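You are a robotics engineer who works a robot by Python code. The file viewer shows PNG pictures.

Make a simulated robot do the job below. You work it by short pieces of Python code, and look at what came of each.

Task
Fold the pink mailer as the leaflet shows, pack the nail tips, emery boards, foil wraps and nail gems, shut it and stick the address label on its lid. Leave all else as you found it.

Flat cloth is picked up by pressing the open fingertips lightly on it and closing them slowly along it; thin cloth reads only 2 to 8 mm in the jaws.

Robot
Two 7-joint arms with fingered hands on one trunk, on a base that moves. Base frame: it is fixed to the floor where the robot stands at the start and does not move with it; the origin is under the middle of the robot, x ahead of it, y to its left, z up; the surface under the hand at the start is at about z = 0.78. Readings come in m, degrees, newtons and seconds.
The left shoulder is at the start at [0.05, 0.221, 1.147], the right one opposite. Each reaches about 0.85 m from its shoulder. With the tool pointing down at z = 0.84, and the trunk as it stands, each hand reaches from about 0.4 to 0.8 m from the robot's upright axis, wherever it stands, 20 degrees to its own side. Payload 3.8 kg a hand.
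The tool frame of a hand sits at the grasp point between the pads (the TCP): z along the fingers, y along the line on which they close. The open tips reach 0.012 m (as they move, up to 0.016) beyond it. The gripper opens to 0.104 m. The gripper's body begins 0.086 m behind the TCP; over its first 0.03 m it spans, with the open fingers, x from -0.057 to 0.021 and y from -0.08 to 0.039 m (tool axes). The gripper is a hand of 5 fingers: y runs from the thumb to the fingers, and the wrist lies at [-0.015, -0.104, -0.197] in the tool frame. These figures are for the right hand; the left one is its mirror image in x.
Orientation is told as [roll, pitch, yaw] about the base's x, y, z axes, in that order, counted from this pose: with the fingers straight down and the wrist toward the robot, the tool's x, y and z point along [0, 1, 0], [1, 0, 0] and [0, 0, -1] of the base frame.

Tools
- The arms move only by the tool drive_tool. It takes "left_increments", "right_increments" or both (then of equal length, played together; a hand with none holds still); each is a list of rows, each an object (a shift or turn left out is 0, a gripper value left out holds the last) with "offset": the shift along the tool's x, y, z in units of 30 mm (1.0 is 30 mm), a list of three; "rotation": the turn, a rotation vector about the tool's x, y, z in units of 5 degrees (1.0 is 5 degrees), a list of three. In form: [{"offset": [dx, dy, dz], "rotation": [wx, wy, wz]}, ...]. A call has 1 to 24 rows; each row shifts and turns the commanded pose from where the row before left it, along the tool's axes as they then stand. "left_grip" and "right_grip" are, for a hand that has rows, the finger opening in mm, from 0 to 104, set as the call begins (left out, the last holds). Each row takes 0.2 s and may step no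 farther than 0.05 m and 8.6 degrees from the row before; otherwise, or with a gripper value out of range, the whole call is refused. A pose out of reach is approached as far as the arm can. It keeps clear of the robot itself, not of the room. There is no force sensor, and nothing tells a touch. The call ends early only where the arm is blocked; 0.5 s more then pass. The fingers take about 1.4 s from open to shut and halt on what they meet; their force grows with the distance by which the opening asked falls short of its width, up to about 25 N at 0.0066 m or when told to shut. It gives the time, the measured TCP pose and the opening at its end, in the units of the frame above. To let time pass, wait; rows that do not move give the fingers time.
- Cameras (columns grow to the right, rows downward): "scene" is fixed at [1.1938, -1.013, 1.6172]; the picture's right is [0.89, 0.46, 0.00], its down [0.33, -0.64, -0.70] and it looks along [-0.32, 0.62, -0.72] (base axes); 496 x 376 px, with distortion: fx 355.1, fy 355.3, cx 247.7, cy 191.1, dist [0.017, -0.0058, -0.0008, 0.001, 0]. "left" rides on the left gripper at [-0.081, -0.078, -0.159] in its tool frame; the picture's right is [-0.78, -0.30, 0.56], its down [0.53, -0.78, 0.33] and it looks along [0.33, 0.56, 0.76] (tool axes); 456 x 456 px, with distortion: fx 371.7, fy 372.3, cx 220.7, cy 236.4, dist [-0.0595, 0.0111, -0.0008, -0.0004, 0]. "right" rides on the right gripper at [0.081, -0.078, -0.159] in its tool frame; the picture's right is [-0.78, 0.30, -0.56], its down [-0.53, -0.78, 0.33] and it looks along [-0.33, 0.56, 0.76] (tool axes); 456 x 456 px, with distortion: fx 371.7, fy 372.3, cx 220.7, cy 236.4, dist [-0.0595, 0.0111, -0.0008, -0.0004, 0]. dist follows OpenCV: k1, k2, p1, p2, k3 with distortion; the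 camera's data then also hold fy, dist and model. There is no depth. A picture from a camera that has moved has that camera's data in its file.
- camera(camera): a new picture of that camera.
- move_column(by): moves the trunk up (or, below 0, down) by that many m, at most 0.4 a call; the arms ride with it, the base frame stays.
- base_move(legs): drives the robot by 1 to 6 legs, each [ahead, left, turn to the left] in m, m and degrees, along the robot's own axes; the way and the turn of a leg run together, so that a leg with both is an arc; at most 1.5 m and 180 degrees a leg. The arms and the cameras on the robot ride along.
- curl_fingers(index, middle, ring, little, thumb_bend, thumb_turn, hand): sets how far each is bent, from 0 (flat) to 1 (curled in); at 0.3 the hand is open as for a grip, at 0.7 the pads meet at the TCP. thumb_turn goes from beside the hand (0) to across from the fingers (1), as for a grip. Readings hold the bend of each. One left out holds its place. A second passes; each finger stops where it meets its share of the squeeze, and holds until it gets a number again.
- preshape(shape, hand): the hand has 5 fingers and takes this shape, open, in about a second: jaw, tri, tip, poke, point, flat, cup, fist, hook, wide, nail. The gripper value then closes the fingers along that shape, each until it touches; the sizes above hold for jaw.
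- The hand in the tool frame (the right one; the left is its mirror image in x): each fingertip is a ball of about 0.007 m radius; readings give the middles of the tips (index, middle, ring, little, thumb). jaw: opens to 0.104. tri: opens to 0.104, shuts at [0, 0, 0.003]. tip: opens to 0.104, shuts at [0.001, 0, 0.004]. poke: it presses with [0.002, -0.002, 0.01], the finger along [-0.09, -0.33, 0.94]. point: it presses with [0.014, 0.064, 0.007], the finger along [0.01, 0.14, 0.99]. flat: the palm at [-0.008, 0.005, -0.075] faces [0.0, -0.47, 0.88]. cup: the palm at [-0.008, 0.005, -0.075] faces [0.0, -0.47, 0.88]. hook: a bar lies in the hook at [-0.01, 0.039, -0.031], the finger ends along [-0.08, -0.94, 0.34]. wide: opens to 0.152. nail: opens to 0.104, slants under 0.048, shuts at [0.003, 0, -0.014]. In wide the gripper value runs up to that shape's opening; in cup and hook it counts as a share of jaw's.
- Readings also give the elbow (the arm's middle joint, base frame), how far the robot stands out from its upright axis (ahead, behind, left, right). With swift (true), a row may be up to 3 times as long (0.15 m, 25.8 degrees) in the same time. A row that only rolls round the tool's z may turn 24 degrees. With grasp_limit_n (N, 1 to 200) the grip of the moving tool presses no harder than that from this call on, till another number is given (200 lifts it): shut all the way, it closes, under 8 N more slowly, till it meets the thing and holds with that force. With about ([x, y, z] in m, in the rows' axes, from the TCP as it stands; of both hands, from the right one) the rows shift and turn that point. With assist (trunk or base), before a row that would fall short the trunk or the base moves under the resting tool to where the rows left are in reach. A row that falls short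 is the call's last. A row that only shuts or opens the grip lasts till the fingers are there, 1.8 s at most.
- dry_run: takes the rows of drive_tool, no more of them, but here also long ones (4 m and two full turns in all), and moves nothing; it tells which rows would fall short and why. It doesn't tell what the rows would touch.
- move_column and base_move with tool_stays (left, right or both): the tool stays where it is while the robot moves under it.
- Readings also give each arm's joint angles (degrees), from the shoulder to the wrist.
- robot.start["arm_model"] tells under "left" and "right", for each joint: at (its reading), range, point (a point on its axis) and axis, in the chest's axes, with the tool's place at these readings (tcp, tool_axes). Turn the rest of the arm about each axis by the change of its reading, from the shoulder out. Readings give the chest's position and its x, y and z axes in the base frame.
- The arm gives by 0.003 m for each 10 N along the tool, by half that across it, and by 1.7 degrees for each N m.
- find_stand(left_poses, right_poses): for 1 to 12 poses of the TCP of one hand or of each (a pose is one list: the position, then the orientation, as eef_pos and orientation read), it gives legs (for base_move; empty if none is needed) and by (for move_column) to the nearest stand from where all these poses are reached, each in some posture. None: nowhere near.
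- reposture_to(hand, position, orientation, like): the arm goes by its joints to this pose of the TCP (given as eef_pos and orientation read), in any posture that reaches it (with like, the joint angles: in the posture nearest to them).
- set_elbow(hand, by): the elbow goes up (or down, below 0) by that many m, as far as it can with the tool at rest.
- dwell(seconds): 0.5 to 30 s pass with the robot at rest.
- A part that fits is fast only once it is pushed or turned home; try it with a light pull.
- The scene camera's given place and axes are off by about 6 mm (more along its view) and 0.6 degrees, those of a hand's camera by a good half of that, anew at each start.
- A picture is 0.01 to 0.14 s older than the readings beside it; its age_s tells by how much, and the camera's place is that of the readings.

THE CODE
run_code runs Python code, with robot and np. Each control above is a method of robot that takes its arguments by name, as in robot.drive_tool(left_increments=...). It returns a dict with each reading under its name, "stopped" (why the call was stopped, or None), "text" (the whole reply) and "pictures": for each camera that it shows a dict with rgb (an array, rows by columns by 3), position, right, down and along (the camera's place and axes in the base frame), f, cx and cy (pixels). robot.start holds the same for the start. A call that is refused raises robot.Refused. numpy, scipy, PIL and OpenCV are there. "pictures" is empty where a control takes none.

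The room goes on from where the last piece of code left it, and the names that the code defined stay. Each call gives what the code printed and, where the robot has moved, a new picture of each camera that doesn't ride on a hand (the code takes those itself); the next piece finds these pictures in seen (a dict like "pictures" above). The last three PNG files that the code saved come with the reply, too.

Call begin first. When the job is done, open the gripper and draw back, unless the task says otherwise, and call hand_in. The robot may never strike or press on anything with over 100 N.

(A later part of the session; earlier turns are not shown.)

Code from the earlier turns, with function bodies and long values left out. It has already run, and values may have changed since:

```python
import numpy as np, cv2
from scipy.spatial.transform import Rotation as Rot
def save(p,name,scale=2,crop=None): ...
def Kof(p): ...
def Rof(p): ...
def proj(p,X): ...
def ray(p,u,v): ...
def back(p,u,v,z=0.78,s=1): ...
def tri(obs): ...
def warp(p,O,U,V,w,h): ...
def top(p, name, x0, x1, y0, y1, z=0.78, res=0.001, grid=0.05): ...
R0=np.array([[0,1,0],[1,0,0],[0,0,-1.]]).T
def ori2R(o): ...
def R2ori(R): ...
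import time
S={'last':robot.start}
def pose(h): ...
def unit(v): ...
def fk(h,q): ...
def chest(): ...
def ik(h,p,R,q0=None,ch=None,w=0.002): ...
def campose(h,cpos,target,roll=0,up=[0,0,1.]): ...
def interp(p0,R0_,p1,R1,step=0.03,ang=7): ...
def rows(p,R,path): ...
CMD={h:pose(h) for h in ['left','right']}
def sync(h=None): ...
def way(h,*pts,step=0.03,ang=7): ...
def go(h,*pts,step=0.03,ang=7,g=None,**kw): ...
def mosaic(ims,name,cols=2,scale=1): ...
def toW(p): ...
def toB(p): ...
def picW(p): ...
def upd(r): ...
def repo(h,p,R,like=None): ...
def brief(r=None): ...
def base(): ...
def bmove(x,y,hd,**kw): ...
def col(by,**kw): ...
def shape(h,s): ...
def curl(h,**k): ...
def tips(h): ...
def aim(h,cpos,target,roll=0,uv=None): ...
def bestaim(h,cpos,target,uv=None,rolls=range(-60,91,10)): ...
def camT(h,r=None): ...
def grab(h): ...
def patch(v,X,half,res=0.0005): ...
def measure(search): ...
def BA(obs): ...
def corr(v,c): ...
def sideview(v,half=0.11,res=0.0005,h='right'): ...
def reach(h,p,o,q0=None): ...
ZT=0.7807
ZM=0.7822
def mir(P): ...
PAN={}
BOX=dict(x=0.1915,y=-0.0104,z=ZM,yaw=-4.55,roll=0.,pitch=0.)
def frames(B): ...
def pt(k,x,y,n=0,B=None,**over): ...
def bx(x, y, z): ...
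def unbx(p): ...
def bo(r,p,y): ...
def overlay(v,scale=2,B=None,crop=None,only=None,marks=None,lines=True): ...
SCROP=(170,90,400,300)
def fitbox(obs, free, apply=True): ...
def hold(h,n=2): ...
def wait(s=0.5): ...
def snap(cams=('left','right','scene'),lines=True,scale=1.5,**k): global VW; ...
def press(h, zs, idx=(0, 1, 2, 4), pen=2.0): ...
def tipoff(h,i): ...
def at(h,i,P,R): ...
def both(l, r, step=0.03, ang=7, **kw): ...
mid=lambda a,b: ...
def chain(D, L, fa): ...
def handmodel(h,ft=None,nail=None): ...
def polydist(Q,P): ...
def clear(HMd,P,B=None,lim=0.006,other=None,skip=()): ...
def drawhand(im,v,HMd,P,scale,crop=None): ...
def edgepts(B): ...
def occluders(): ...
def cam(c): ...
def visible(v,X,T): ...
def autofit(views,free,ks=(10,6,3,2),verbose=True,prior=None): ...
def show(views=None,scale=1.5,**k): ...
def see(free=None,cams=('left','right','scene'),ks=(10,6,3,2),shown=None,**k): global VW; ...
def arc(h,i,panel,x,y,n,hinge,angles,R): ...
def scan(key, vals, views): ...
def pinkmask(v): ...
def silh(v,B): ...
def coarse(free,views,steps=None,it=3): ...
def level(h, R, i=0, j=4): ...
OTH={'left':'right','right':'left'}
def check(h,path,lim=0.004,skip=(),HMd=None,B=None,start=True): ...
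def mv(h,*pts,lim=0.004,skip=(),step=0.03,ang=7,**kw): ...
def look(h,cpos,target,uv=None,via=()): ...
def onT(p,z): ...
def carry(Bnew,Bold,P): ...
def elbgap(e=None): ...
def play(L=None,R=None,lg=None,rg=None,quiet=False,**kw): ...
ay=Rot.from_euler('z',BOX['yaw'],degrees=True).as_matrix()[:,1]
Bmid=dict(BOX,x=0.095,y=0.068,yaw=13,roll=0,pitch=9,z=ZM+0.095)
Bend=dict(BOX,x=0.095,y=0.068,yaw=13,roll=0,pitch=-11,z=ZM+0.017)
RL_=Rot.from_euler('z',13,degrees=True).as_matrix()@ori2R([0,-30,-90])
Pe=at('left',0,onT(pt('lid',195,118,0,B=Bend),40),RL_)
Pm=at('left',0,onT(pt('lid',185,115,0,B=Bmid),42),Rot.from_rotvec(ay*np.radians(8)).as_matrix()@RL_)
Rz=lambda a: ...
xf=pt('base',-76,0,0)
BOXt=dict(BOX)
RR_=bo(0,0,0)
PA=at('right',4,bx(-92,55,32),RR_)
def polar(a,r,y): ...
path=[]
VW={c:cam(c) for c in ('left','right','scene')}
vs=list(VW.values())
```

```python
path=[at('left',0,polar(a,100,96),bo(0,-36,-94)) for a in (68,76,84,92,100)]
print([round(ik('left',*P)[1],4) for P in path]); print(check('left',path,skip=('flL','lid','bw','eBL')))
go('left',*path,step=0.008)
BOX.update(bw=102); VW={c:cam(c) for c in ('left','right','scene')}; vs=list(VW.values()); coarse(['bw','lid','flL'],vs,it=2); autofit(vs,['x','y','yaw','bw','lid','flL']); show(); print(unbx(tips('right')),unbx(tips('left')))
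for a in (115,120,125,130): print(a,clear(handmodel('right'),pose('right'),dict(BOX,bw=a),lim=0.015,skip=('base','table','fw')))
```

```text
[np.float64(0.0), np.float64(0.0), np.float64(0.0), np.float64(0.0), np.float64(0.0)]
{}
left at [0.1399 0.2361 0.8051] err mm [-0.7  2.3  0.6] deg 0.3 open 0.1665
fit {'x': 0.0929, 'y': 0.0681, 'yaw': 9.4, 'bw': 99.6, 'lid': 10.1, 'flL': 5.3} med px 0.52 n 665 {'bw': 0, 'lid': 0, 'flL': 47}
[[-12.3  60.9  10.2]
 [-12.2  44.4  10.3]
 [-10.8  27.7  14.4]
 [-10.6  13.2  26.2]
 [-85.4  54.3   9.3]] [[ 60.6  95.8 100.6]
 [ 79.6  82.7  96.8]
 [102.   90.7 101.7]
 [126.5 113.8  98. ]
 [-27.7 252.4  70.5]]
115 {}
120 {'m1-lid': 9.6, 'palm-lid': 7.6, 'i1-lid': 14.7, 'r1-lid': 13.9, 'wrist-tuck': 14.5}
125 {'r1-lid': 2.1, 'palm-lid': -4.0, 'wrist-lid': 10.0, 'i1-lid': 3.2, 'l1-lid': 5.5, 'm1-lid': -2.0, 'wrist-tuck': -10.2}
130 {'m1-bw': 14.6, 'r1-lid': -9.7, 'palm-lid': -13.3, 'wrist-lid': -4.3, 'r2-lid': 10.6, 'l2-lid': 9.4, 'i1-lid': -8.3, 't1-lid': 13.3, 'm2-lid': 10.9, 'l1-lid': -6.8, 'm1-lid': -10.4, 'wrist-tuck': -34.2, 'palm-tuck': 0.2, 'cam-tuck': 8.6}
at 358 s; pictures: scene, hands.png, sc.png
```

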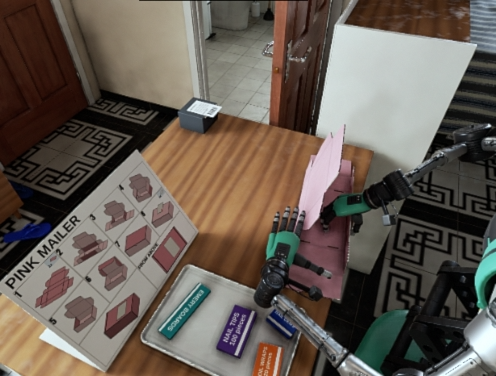

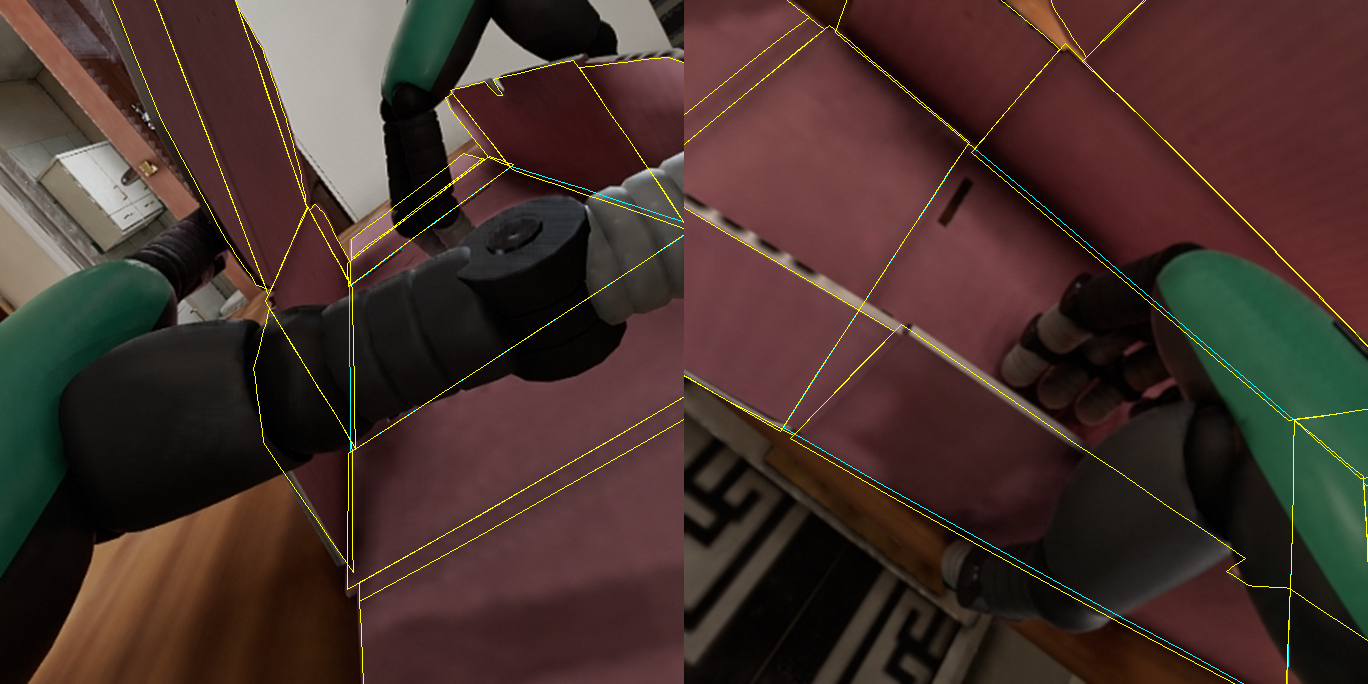

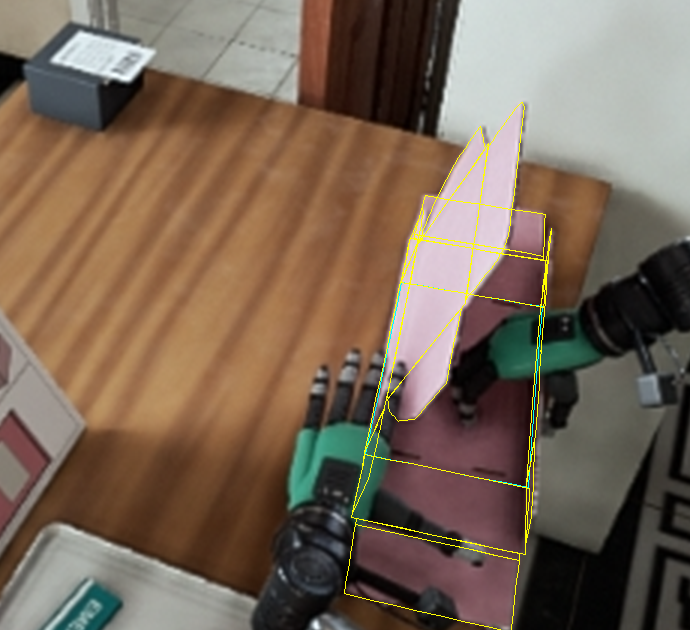

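```python
HL=handmodel('left'); path=[]
for a,r in ((107,96),(114,93),(120,91),(125,90)):
    P=at('left',0,polar(a,r,96),bo(0,-32,-94)); path.append(P); print(a,round(ik('left',*P)[1],4),clear(HL,P,dict(BOX,bw=a+2,lid=5),lim=0.008))
go('left',*path,step=0.007); wait(0.5)
BOX.update(bw=126,lid=6); VW={c:cam(c) for c in ('left','right','scene')}; vs=list(VW.values()); coarse(['bw','lid'],vs,it=2); autofit(vs,['x','y','yaw','bw','lid','flL','tuck']); show(); print(unbx(tips('right')[[0,4]]),unbx(tips('left')[0]))
```

```text
107 0.0 {'i3-lid': -3.2, 'i2-lid': 1.4, 'i3-flL': 2.5, 'i1-flL': 7.5, 'i2-flL': 1.5}
114 0.0 {'i3-lid': -3.5, 'i2-lid': 2.3, 'i3-flL': 2.7, 'i2-flL': 2.4}
120 0.0 {'i3-lid': -3.8, 'i2-lid': 3.1, 'i3-flL': 2.9, 'i2-flL': 3.2}
125 0.0 {'m3-bw': 7.1, 'i3-lid': -3.9, 'm3-lid': 7.1, 'i2-lid': 3.7, 'i3-flL': 3.1, 'i2-flL': 3.8}
left at [0.1041 0.2346 0.7863] err mm [-0.5 -1.   2. ] deg 0.5 open 0.1676
fit {'x': 0.0941, 'y': 0.0643, 'yaw': 9.6, 'bw': 138.1, 'lid': 0.9, 'flL': 8.5, 'tuck': -0.3} med px 0.51 n 436 {'bw': 0, 'lid': 0, 'flL': 60, 'tuck': 26}
[[-15.   65.7   9.5]
 [-88.2  59.3   8.6]] [23.5 98.5 82.1]
at 361 s; pictures: scene, hands.png, sc.png
```

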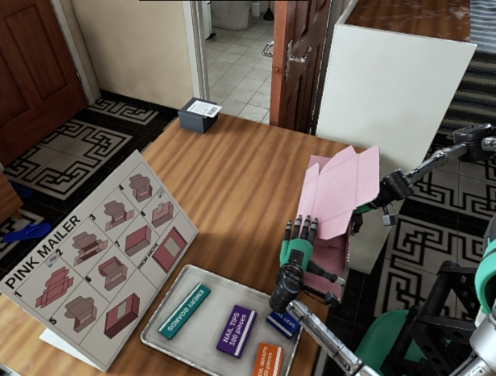

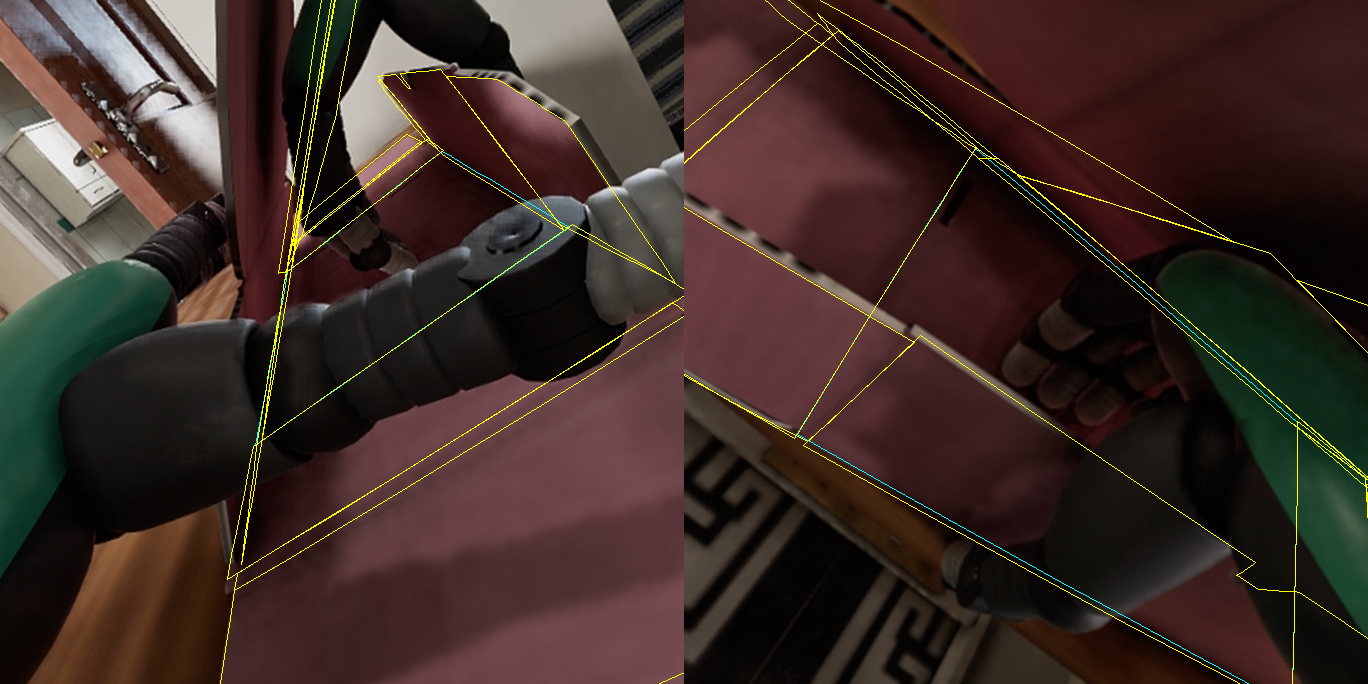

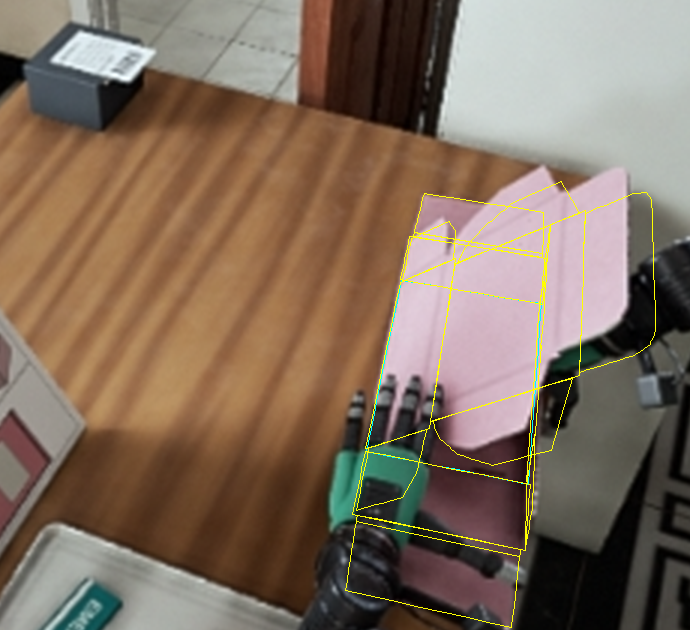

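```python
BOX.update(bw=127,lid=4,flL=2,tuck=0,x=0.093,y=0.067,yaw=9.4); autofit(vs,['x','y','yaw','bw','lid','flL'],ks=(6,3,2)); overlay(VW['scene'],3,crop=SCROP).save('sc1.png')
go('left',*[at('left',0,polar(a,r,100),bo(0,-32,-92)) for a,r in ((115,93),(100,96),(85,100),(68,100))],step=0.012); wait(1.5)
BOX.update(bw=88,lid=0,flL=0); VW={c:cam(c) for c in ('left','right','scene')}; vs=list(VW.values()); scan('bw',np.arange(70,105,2),vs[::2]); autofit(vs,['x','y','yaw','bw','lid','flL','fw']); show()
```

```text
fit {'x': 0.0938, 'y': 0.0659, 'yaw': 9.5, 'bw': 125.4, 'lid': 7.3, 'flL': 3.4} med px 0.46 n 564 {'bw': 0, 'lid': 0, 'flL': 54}
left at [0.1906 0.2535 0.7992] err mm [-0.5  0.3  0.4] deg 0.2 open 0.1659
fit {'x': 0.0937, 'y': 0.0665, 'yaw': 9.1, 'bw': 83.2, 'lid': 3.0, 'flL': 2.3, 'fw': 93.8} med px 0.51 n 687 {'bw': 0, 'lid': 0, 'flL': 53, 'fw': 28}
at 365 s; pictures: scene, sc1.png, hands.png, sc.png
```

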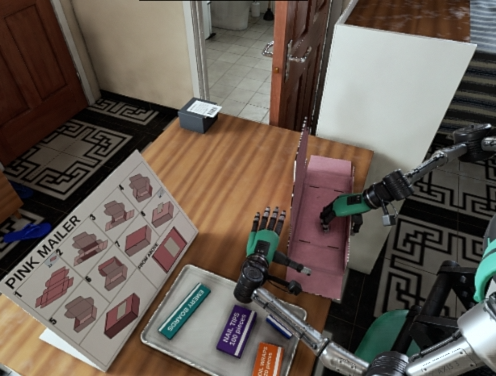

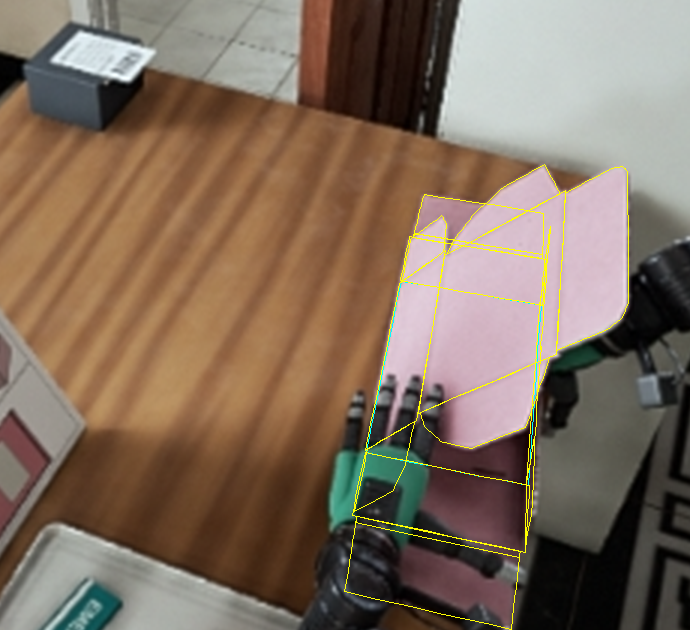

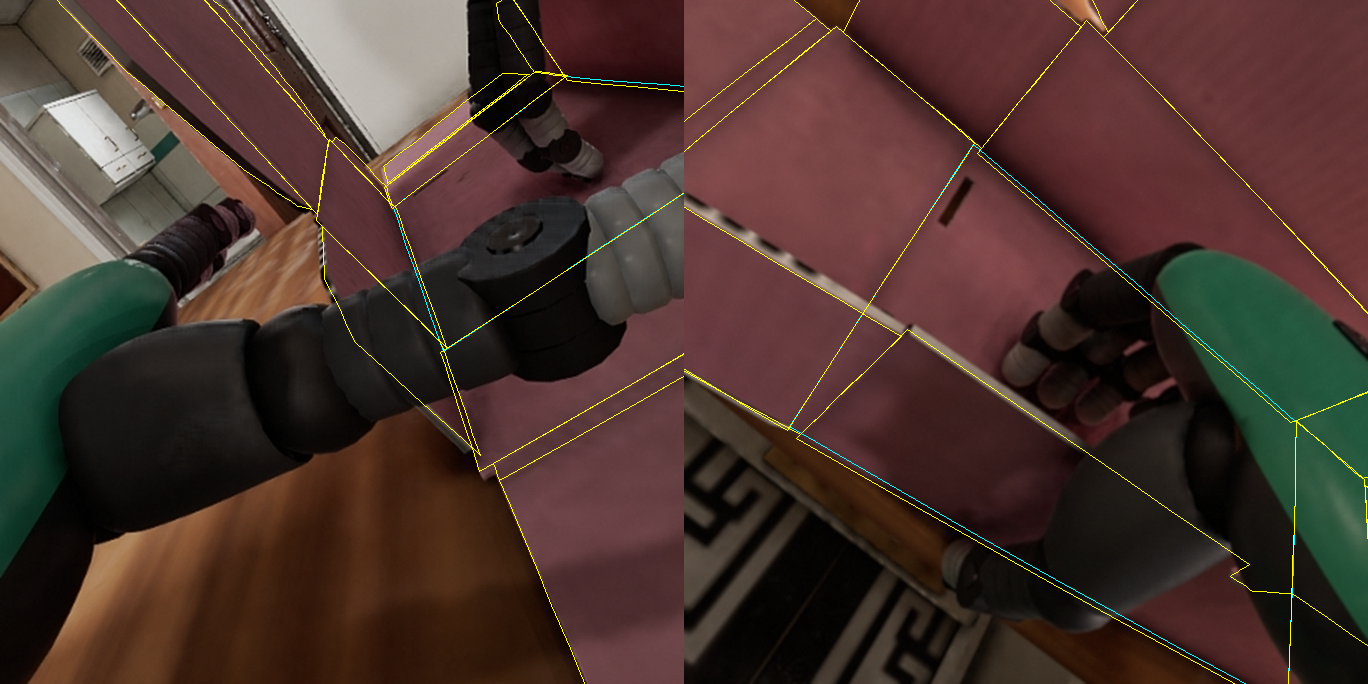

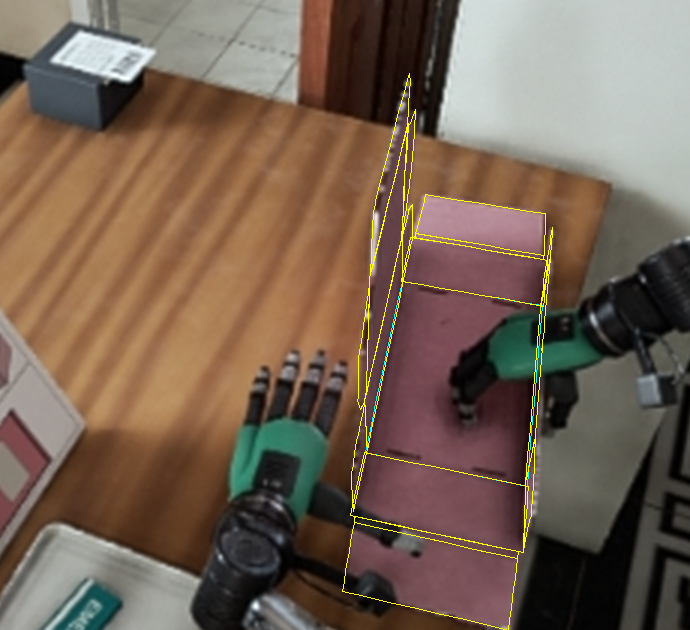

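```python
go('left',*[at('left',0,polar(a,r,96),bo(0,-32,-94)) for a,r in ((80,98),(95,94),(110,90),(120,86),(127,84),(131,84))],step=0.009); wait(0.5)
BOX.update(bw=130,lid=2); VW={c:cam(c) for c in ('left','right','scene')}; vs=list(VW.values()); autofit(vs,['x','y','yaw','bw','lid','flL'],ks=(6,3,2)); print(unbx(tips('left')[0]))
go('left',*[at('left',0,polar(a,r,100),bo(0,-32,-92)) for a,r in ((120,88),(100,94),(85,100),(70,100))],step=0.012); wait(1.5)
BOX.update(bw=88,lid=2); VW={c:cam(c) for c in ('left','right','scene')}; vs=list(VW.values()); autofit(vs,['x','y','yaw','bw','lid','flL','fw']); show({'scene':VW['scene']})
```

```text
left at [0.1068 0.2345 0.7747] err mm [0.2 0.7 0.3] deg 0.5 open 0.1676
fit {'x': 0.0937, 'y': 0.0671, 'yaw': 9.3, 'bw': 128.7, 'lid': 5.2, 'flL': 2.8} med px 0.50 n 553 {'bw': 0, 'lid': 0, 'flL': 53}
[26.5 95.2 71.1]
left at [0.1869 0.2538 0.7985] err mm [-0.2  0.6 -0.7] deg 0.3 open 0.1656
fit {'x': 0.0929, 'y': 0.0672, 'yaw': 9.2, 'bw': 93.0, 'lid': -1.6, 'flL': -5.6, 'fw': 94.4} med px 0.52 n 627 {'bw': 0, 'lid': 0, 'flL': 51, 'fw': 29}
at 373 s; pictures: scene, sc.png
```

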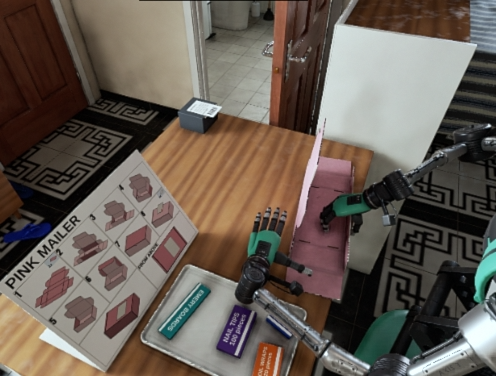

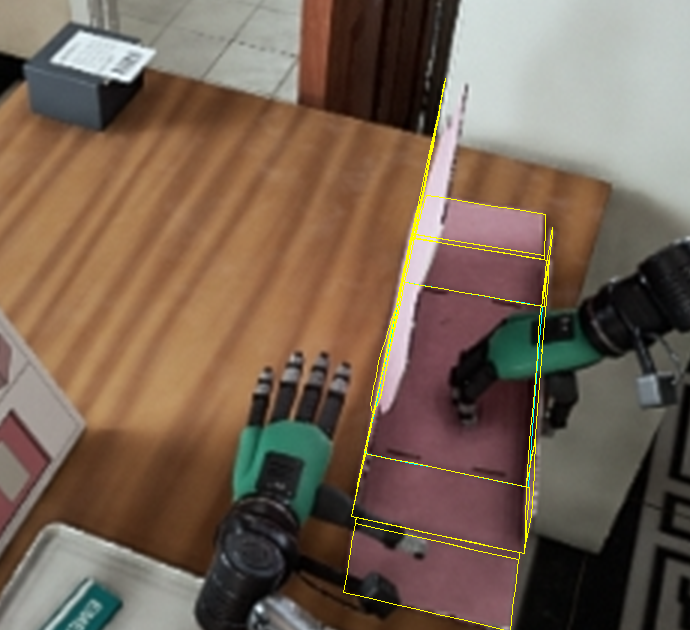

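```python
BOX.update(flL=2,flR=0); print(scan('lid',np.arange(-4,14,1),vs[::2])); autofit(vs,['x','y','yaw','bw','lid','flL','flR','tuck','fw'],ks=(6,3,2)); show()
```

```text
4
fit {'x': 0.093, 'y': 0.0683, 'yaw': 9.3, 'bw': 93.0, 'lid': 5.2, 'flL': 1.9, 'flR': -0.3, 'tuck': -2.2, 'fw': 94.5} med px 0.50 n 691 {'bw': 0, 'lid': 0, 'flL': 50, 'flR': 54, 'tuck': 52, 'fw': 29}
at 373 s; pictures: hands.png, sc.png
```

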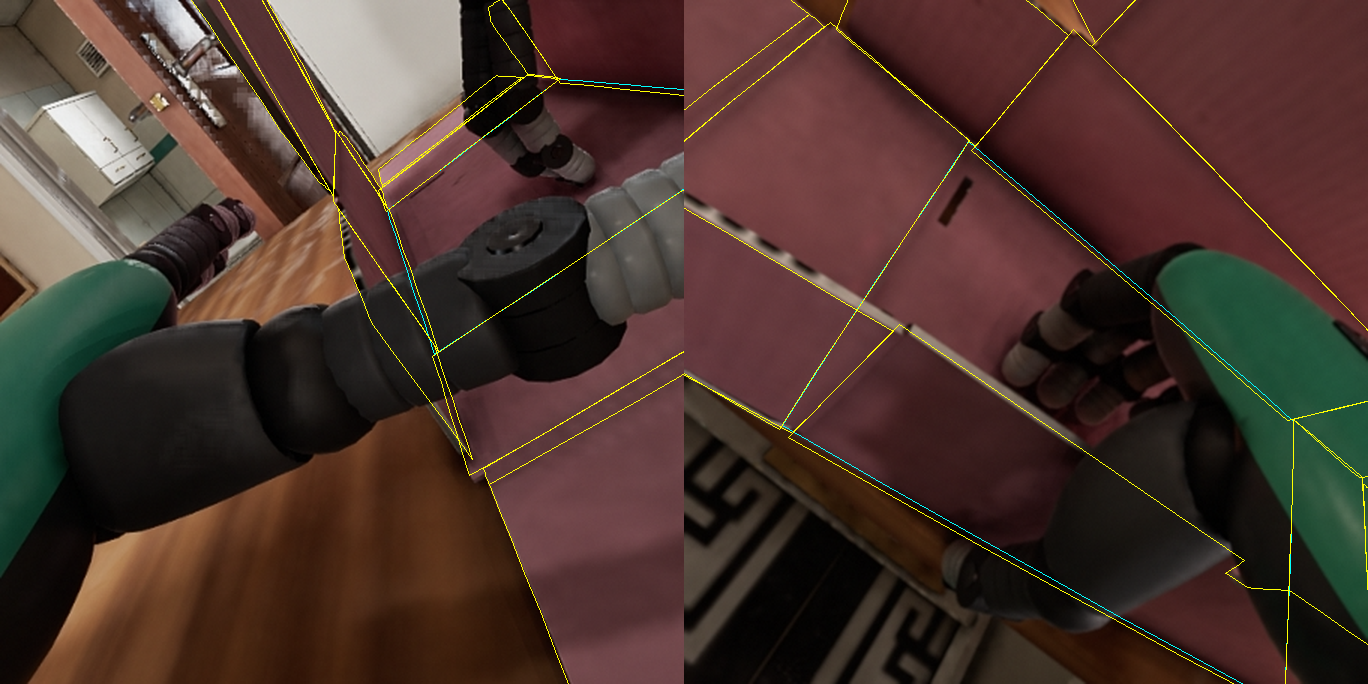

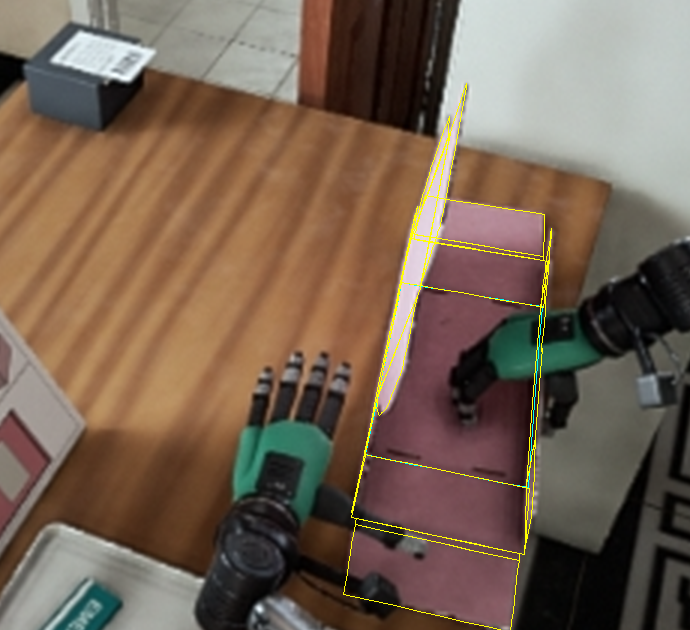

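```python
src11=r'''
def shoulder(h):
    cp,cR=chest(); return cp+cR@[0.0397,0.2212 if h=='left' else -0.2212,0]
def wristp(h,P): return P[0]+P[1]@[0.015 if h=='left' else -0.015,-0.104,-0.197]
def mind(HMd,P,T,other=None,free=None):
    # least clearance; free: {part: panels it may touch}
    N,C,r=HMd; X=C@P[1].T+P[0]; m=0.03; who=''
    for k in PAN:
        Q=(X-T[k][1])@T[k][0]; sel=np.abs(Q[:,2])-r<m
        for n,ks in (free or {}).items():
            if k in ks: sel&=N!=n
        if sel.any():
            d=polydist(Q[sel],PAN[k][3])-r[sel]; j=d.argmin()
            if d[j]<m: m=d[j]; who=N[sel][j]+'-'+k
    ex={'table':np.hypot(np.maximum(0.002-X[:,0],0),np.maximum(X[:,2]-ZT,0))-r,'cab':np.where((X[:,0]>-0.2)&(X[:,2]<1.25),X[:,1]+0.325-r-0.015,1),
        'tray':np.linalg.norm(np.maximum(np.abs(X-[0.205,0.53,0.78])-[0.18,0.125,0.025],0),axis=1)-r}
    if other is not None:
        X2,r2=other; ex['hand']=(np.linalg.norm(X[::2,None]-X2[None],axis=2)-r2[None]).min(1)-r[::2]-0.006
    for k,d in ex.items():
        for n,ks in (free or {}).items():
            if k in ks: d=np.where(N==n,1,d)
        if d.min()<m: m=d.min(); who=k
    return m,who
def plan(h,i,steps,yaws,pits,rolls=(0,),pref=None,free=None,want=0.010,wturn=0.004,HMd=None,show_=True,off=None):
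    # steps: (tip position, box state); picks an attitude for each step
    HMd=HMd or handmodel(h); No,Co,ro=handmodel(OTH[h]); po,Ro=pose(OTH[h]); oth=((Co@Ro.T+po)[::3],ro[::3]+0.002)
    O=np.array([(r,p,y) for r in rolls for p in pits for y in yaws],float); Rs=[bo(0,0,y)@R0.T@ori2R([r,0,0])@R0.T@ori2R([0,p,0]) for r,p,y in O]
    off=tipoff(h,i) if off is None else np.array(off); sh=shoulder(h); C=np.zeros((len(steps),len(O))); W={}
    for s,(X,B) in enumerate(steps):
        T=frames(B)
        for j,R in enumerate(Rs):
            P=(X-R@off,R); d=np.linalg.norm(wristp(h,P)-sh)
            if d>0.605 or d<0.25: C[s,j]=1e3; W[s,j]=(0,'reach'); continue
            m,who=mind(HMd,P,T,oth,free); W[s,j]=(round(m*1000,1),who)
            C[s,j]=(max(0,want-m)*1000)**2*0.1+(max(0,d-0.57)*100)**2*0.1+(0.0003*((O[j]-pref)**2).sum() if pref is not None else 0)
    D2=((O[:,None]-O[None])**2).sum(2)*wturn; acc=C[0].copy(); bk=[]
    for s in range(1,len(steps)):
        t=acc[:,None]+D2; bk.append(t.argmin(0)); acc=t.min(0)+C[s]
    j=acc.argmin(); js=[j]
    for b in bk[::-1]: j=b[j]; js.append(j)
    js=js[::-1]
    if show_: print('; '.join('%s %s %s'%(tuple(int(x) for x in O[j]),*W[s,j]) for s,j in enumerate(js)))
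    return [(steps[s][0]-Rs[j]@off,Rs[j]) for s,j in enumerate(js)]
def dry(h,pts,step=0.05,ang=20):
    w=way(h,*pts,step=step,ang=ang)
    if len(w)>24: w=[w[int(k)] for k in np.round(np.linspace(0,len(w)-1,24))]
    t=robot.dry_run(**{h+'_increments':rows(*CMD[h],w)})['text'].split('\n')[0]; print('dry:',t[:300]); return 'short' not in t
'''
exec(src11); open('h11.py','w').write(src11)
mv('left',at('left',0,bx(130,235,130),bo(0,-25,-85)),quiet=True)
shape('left','point'); wait(0.5); print(S['last']['left_fingertips'])
go('right',CMD['right'][0]+[0,0,0.017],step=0.008,quiet=True); print(unbx(tips('right')[[0,4]]))
mv('right',at('right',4,bx(-89,0,19),bo(0,0,0)),lim=0.0005,step=0.015,quiet=True); press('right',3,idx=(0,1),pen=5)
t0=time.time()
st=[(pt('eBL',76.5+42,117.5+60,-9.5,eBL=a),dict(BOX,eBL=max(a,0))) for a in (-12,0,20,40,60,80,100,115,125)]
PE=plan('left',0,st,range(-120,-19,10),range(-40,31,10),pref=(0,0,-60),free={'i3':('eBL',),'i2':('eBL',)}); print(time.time()-t0)
```

```text
[[-0.0144, 0.0631, 0.0004], [0.0101, -0.0067, -0.0572], [0.0251, -0.0095, -0.063], [0.0377, -0.0101, -0.0675], [-0.0186, 0.0305, -0.0271]]
[[-16.6  60.   19.6]
 [-89.7  53.1  20.1]]
right pressed: err mm [-0.5  1.1  4.3] tips z [ 9.4 10.  13.3 25.1  8.6]
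(0, 0, -60) 10.1 t3-eBL; (0, 0, -60) 13.7 t3-eBL; (0, 0, -60) 14.7 i1-eBL; (0, 0, -60) 14.6 i1-eBL; (0, 0, -60) 14.1 i1-eBL; (0, 0, -60) 13.4 i1-eBL; (0, 0, -50) 12.7 i1-eBL; (0, 0, -50) 12.0 i1-eBL; (0, 0, -50) 11.6 i1-eBL
2.4949092864990234
at 379 s; pictures: scene
```

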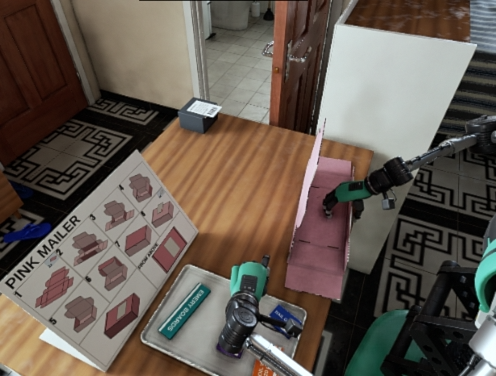

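```python
def dense(h,i,panel,x,y,n,hinge,angs,P,stepdeg=7):
    # follows the arc finely, turning the hand between the planned attitudes
    out=[]
    for (a0,P0_),(a1,P1_) in zip(zip(angs,P),zip(angs[1:],P[1:])):
        k=max(1,int(np.ceil(abs(a1-a0)/stepdeg))); rv=Rot.from_matrix(P0_[1].T@P1_[1]).as_rotvec(); k=max(k,int(np.ceil(np.degrees(np.linalg.norm(rv))/6)))
        for t in np.arange(1,k+1)/k: out.append(at(h,i,pt(panel,x,y,n,**{hinge:a0+(a1-a0)*t}),P0_[1]@Rot.from_rotvec(rv*t).as_matrix()))
    return out
def P_(h,w,**k): return play(L=w,**k) if h=='left' else play(R=w,**k)
VW={c:cam(c) for c in ('left','right','scene')}; autofit(list(VW.values()),['x','y','yaw','bw','lid','fw'],ks=(6,3,2))
angs=(-12,0,20,40,60,80,100,115,125)
P0e=at('left',0,pt('eBL',118.5,177.5,-9.5,eBL=-12),PE[0][1])
dy=bx(0,1000,0)-bx(0,0,0)
mv('left',(P0e[0]+dy*0.05+[0,0,0.03],P0e[1]),(P0e[0]+dy*0.04,P0e[1]),P0e,step=0.02)
w=dense('left',0,'eBL',118.5,177.5,-9.5,'eBL',angs,PE); P_('left',w); wait(0.5)
BOX['eBL']=125; VW={c:cam(c) for c in ('left','right','scene')}; autofit(list(VW.values()),['x','y','yaw','bw','lid','eBL'],ks=(6,3,2)); overlay(VW['left'],1.5).save('l1.png')
P_('left',w[::-1][1:12]); wait(0.5)
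VW={c:cam(c) for c in ('left','right','scene')}; BOX['eBL']=85; autofit(list(VW.values()),['x','y','yaw','bw','lid','eBL']); show()
```

```text
fit {'x': 0.0934, 'y': 0.0687, 'yaw': 9.3, 'bw': 93.2, 'lid': 5.1, 'fw': 93.8} med px 0.50 n 769 {'bw': 0, 'lid': 0, 'fw': 36}
left at [0.1319 0.3129 0.8247] err mm [ 1.  -1.2 -1.1] deg 0.2 open 0.0
left at [0.0591 0.2144 0.8206] err mm [-0.4  0.8 -0.9] deg 0.2 open 0.0
fit {'x': 0.0903, 'y': 0.0633, 'yaw': 10.9, 'bw': 89.0, 'lid': 4.9, 'eBL': 122.3} med px 0.58 n 441 {'bw': 19, 'lid': 0, 'eBL': 41}
left at [0.067  0.2856 0.8208] err mm [ 1.1  0.9 -1.1] deg 0.3 open 0.096
fit {'x': 0.0886, 'y': 0.0628, 'yaw': 11.5, 'bw': 84.9, 'lid': 7.2, 'eBL': 82.9} med px 0.57 n 566 {'bw': 22, 'lid': 0, 'eBL': 64}
at 390 s; pictures: scene, l1.png, hands.png, sc.png
```

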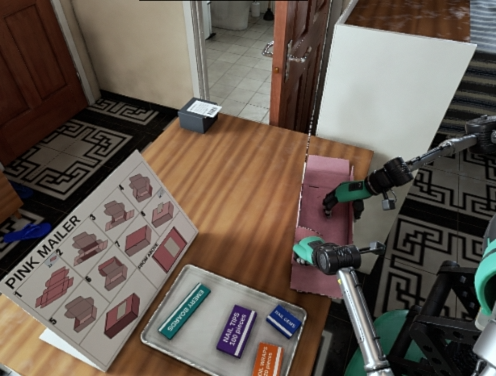

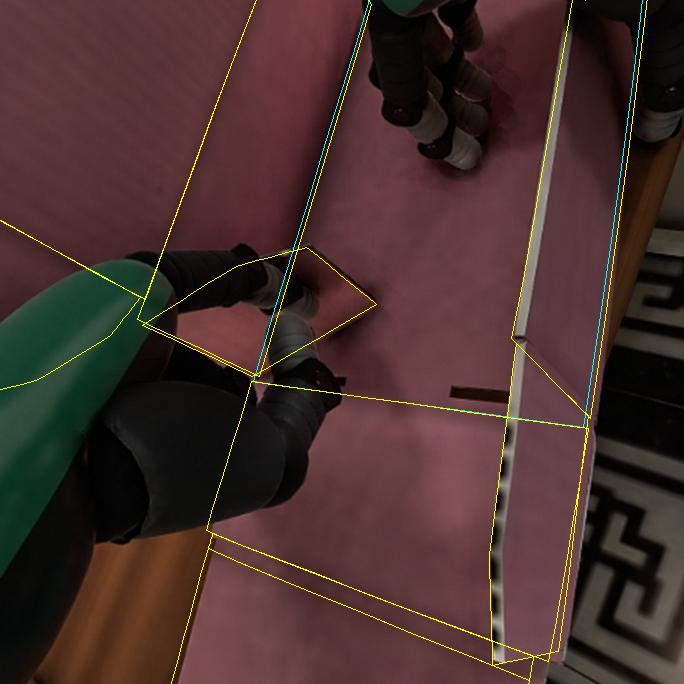

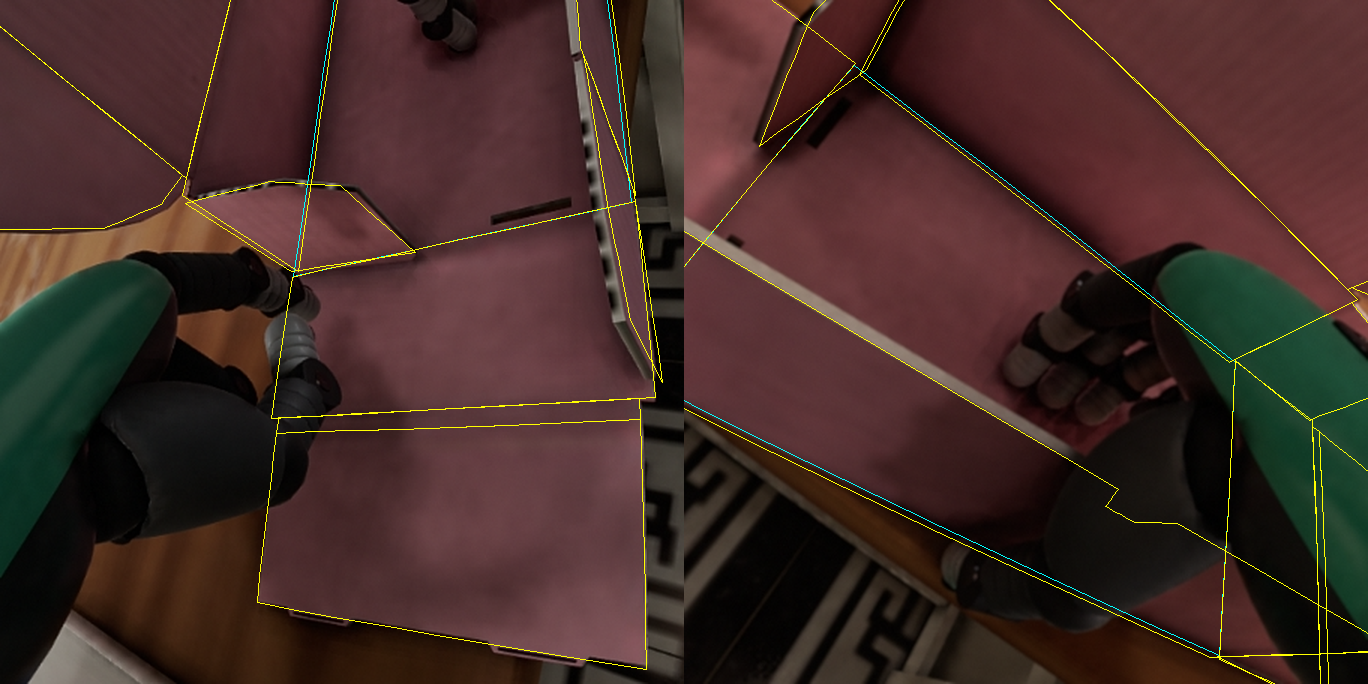

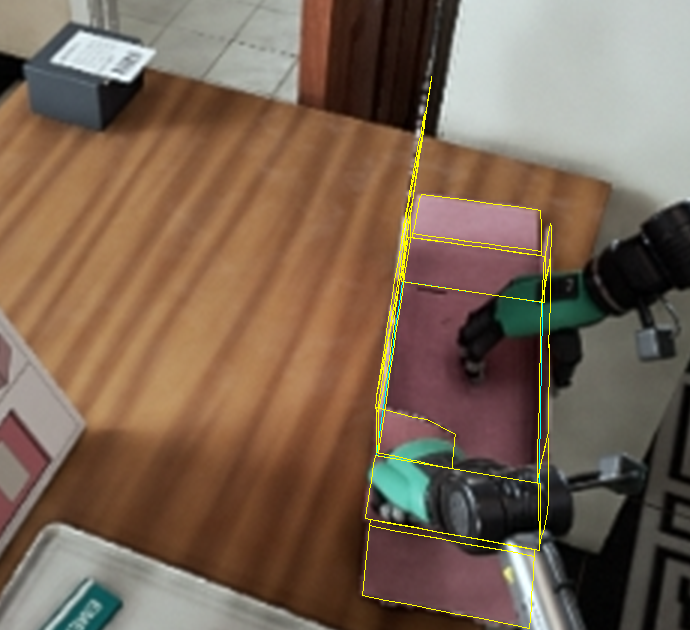

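```python
def ear(h,name,amax,yaws,pref,go_=True,hgt=42,r=60,pits=range(-40,31,10),via=None):
    g=1 if name[-1]=='L' else -1; x=(76.5+hgt) if name[1]=='B' else -(76+hgt); y=g*(117.5+r); a0=BOX[name]
    angs=[a0-14]+[a for a in (0,20,40,60,80,100,113) if a0-5<a<amax-5]+[amax]
    st=[(pt(name,x,y,-9.5,**{name:a}),dict(BOX,**{name:max(a,a0)})) for a in angs]
    P=plan(h,0,st,yaws,pits,pref=pref,free={'i3':(name,),'i2':(name,)})
    w=dense(h,0,name,x,y,-9.5,name,angs,P)
    return P[0],w
P1,w=ear('left','eFL',127,range(-130,1,10),(0,0,-60))
up=np.array([0,0,0.06])
print(check('left',[(CMD['left'][0]+up,CMD['left'][1]),(P1[0]+up,P1[1]),P1]))
dry('left',[(CMD['left'][0]+up,CMD['left'][1]),(P1[0]+up,P1[1]),P1]+w[3::4])
```

```text
(0, 0, -90) 20.6 i1-eFL; (0, 0, -80) 13.3 i1-eFL; (0, 0, -80) 13.4 i1-eFL; (0, 0, -70) 13.5 i1-eFL; (0, 0, -70) 13.1 i1-eFL; (0, 0, -70) 12.6 i1-eFL; (0, 0, -70) 11.9 i1-eFL; (0, 0, -70) 11.5 i1-eFL; (0, 0, -70) 11.0 i1-eFL
{}
dry: left hand would fall short: row 5 (row 5: joint 4 at its end (1 is at the shoulder); short by 0.017 m and 4.0 degrees; another posture of the arm reaches the last pose; with assist the robot looks for a place from which the rows are in reach)
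at 390 s; pictures: scene
```

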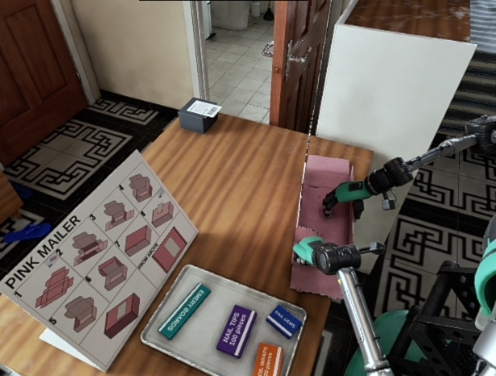

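```python
go('right',CMD['right'][0]+[0,0,0.012],quiet=True)
col(0.08,tool_stays='both'); brief(); print(elbgap(),shoulder('left'),shoulder('right'))
press('right',3,idx=(0,1),pen=6)
P1,w=ear('left','eFL',127,range(-130,1,10),(0,0,-60))
up=np.array([0,0,0.045]); via=[(CMD['left'][0]+up,CMD['left'][1]),(P1[0]+up,P1[1]),P1]
assert dry('left',via+w[3::4])
mv('left',*via,step=0.02); P_('left',w); wait(0.5)
BOX['eFL']=125; VW={c:cam(c) for c in ('left','right','scene')}; autofit(list(VW.values()),['x','y','yaw','fw','eFL'],ks=(6,3,2))
P_('left',w[::-1][1:11]); wait(0.5)
VW={c:cam(c) for c in ('left','right','scene')}; BOX['eFL']=85; autofit(list(VW.values()),['x','y','yaw','bw','lid','fw','eFL']); show()
```

```text
chest [-0.3925  0.2192  1.2335] [-0.306, 0.15] None
t 392.8 stopped None base [ -0.381   0.212 -15.2  ] chest [-0.393  0.219  1.234]
  left [0.0677 0.2846 0.8207] [ -0.2   0.2 -50.4] open 0.096 q [4.6, 46.3, -23.6, 115.9, 43.1, -56.4, -1.3] elb [-0.219  0.614  1.023]
  right [0.0407 0.0607 0.7996] [0.3 0.  9.5] open 0.0581 q [48.0, 39.0, -78.1, 105.4, 23.4, -55.8, 51.7] elb [-0.285 -0.205  1.06 ]
0.10833669877080288 [-0.2976  0.4229  1.231 ] [-0.4109 -0.0047  1.231 ]
right pressed: err mm [ 2.1 -0.5  4.6] tips z [ 9.2 10.5 13.8 25.6  9.3]
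(0, 0, -70) 21.4 i1-eFL; (0, 0, -70) 13.5 i1-eFL; (0, 0, -70) 13.6 i1-eFL; (0, 0, -70) 13.5 i1-eFL; (0, 0, -70) 13.1 i1-eFL; (0, 0, -70) 12.6 i1-eFL; (0, 0, -70) 11.9 i1-eFL; (0, 0, -70) 11.5 i1-eFL; (0, 0, -70) 11.0 i1-eFL
dry: every row is in reach
left at [-0.0643  0.2721  0.8248] err mm [-0.9 -0.3 -1.4] deg 0.7 open 0.096
left at [0.0284 0.2068 0.82  ] err mm [-2.6  0.4 -1. ] deg 0.7 open 0.0
fit {'x': 0.0836, 'y': 0.057, 'yaw': 10.0, 'fw': 96.9, 'eFL': 119.7} med px 0.59 n 355 {'fw': 30, 'eFL': 17}
left at [0.011  0.2721 0.8224] err mm [-0.4  1.6  1. ] deg 0.6 open 0.0
fit {'x': 0.0797, 'y': 0.0498, 'yaw': 7.9, 'bw': 83.5, 'lid': 8.9, 'fw': 96.4, 'eFL': 73.6} med px 0.55 n 411 {'bw': 19, 'lid': 0, 'fw': 41, 'eFL': 16}
at 405 s; pictures: scene, hands.png, sc.png
```

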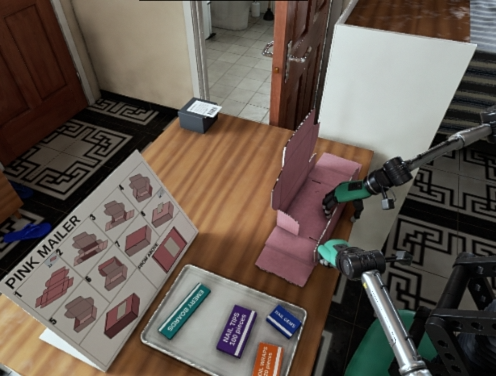

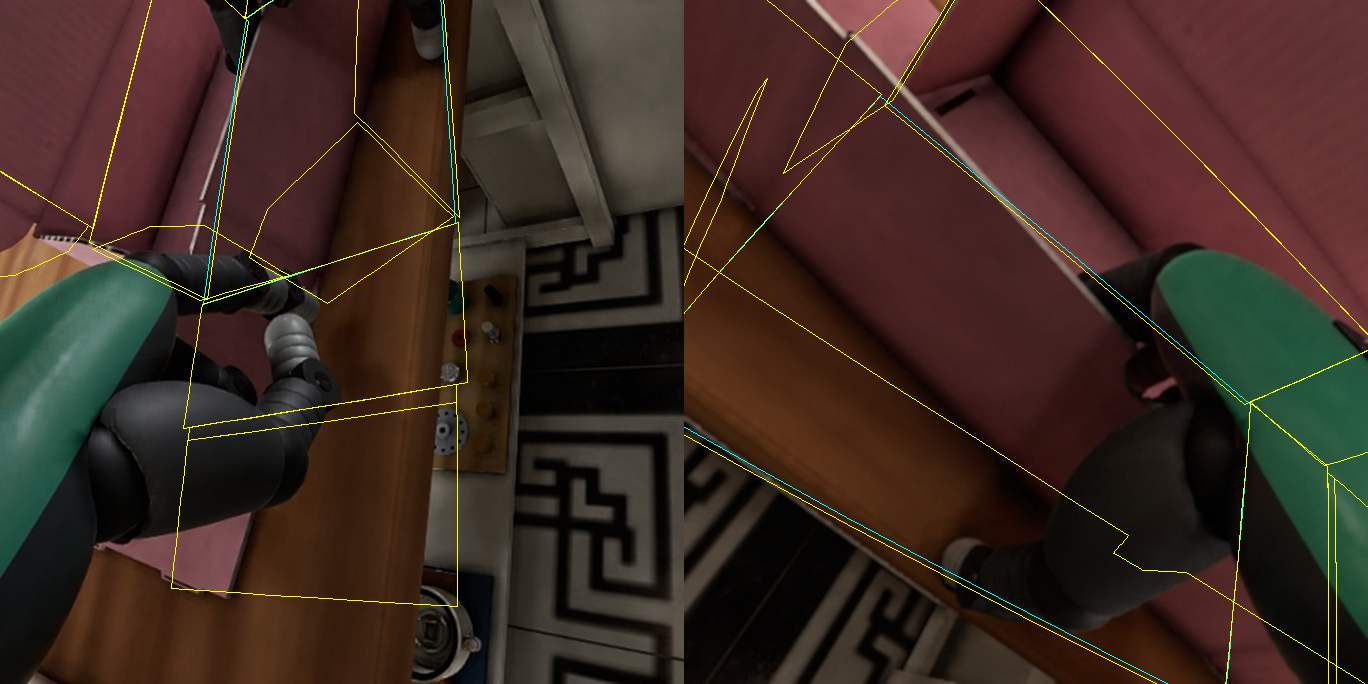

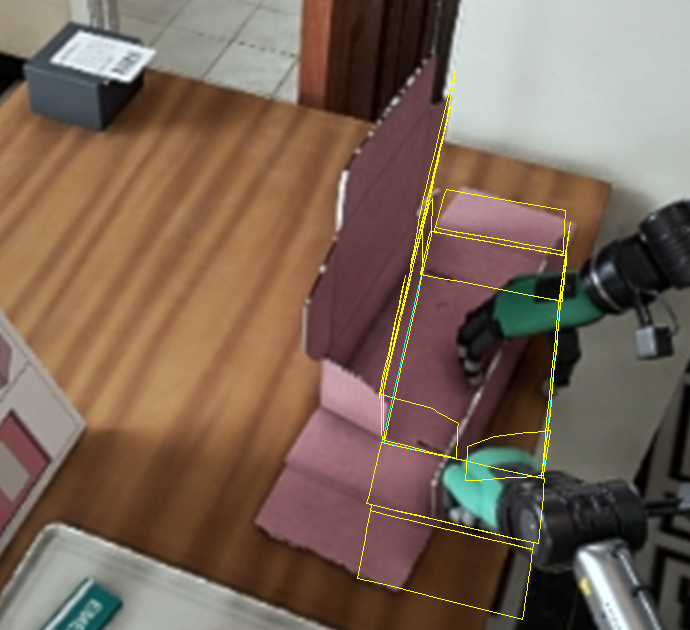

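```python
go('left',CMD['left'][0]+[-0.015,0.02,0.0],CMD['left'][0]+[-0.03,0.06,0.09],step=0.02,quiet=True)
VW={c:cam(c) for c in ('left','right','scene')}; vs=list(VW.values())
BOX.update(x=0.135,y=0.06,yaw=-10,fw=100,eFL=15,bw=86,lid=6)
coarse(['yaw','x','y','bw','fw','eFL'],vs,it=3); autofit(vs,['x','y','yaw','bw','lid','fw','eFL','eBL']); show(); print(unbx(tips('right')))
```

```text
fit {'x': 0.1206, 'y': 0.0493, 'yaw': -5.1, 'bw': 86.7, 'lid': 1.9, 'fw': 98.5, 'eFL': -1.5, 'eBL': 80.7} med px 0.50 n 677 {'bw': 19, 'lid': 0, 'fw': 56, 'eFL': 56, 'eBL': 48}
[[ -45.9   19.1   10.7]
 [ -42.3    2.2    9.5]
 [ -36.3  -13.5   13.9]
 [ -32.7  -27.4   25.8]
 [-115.    -4.5    9.2]]
at 407 s; pictures: scene, hands.png, sc.png
```

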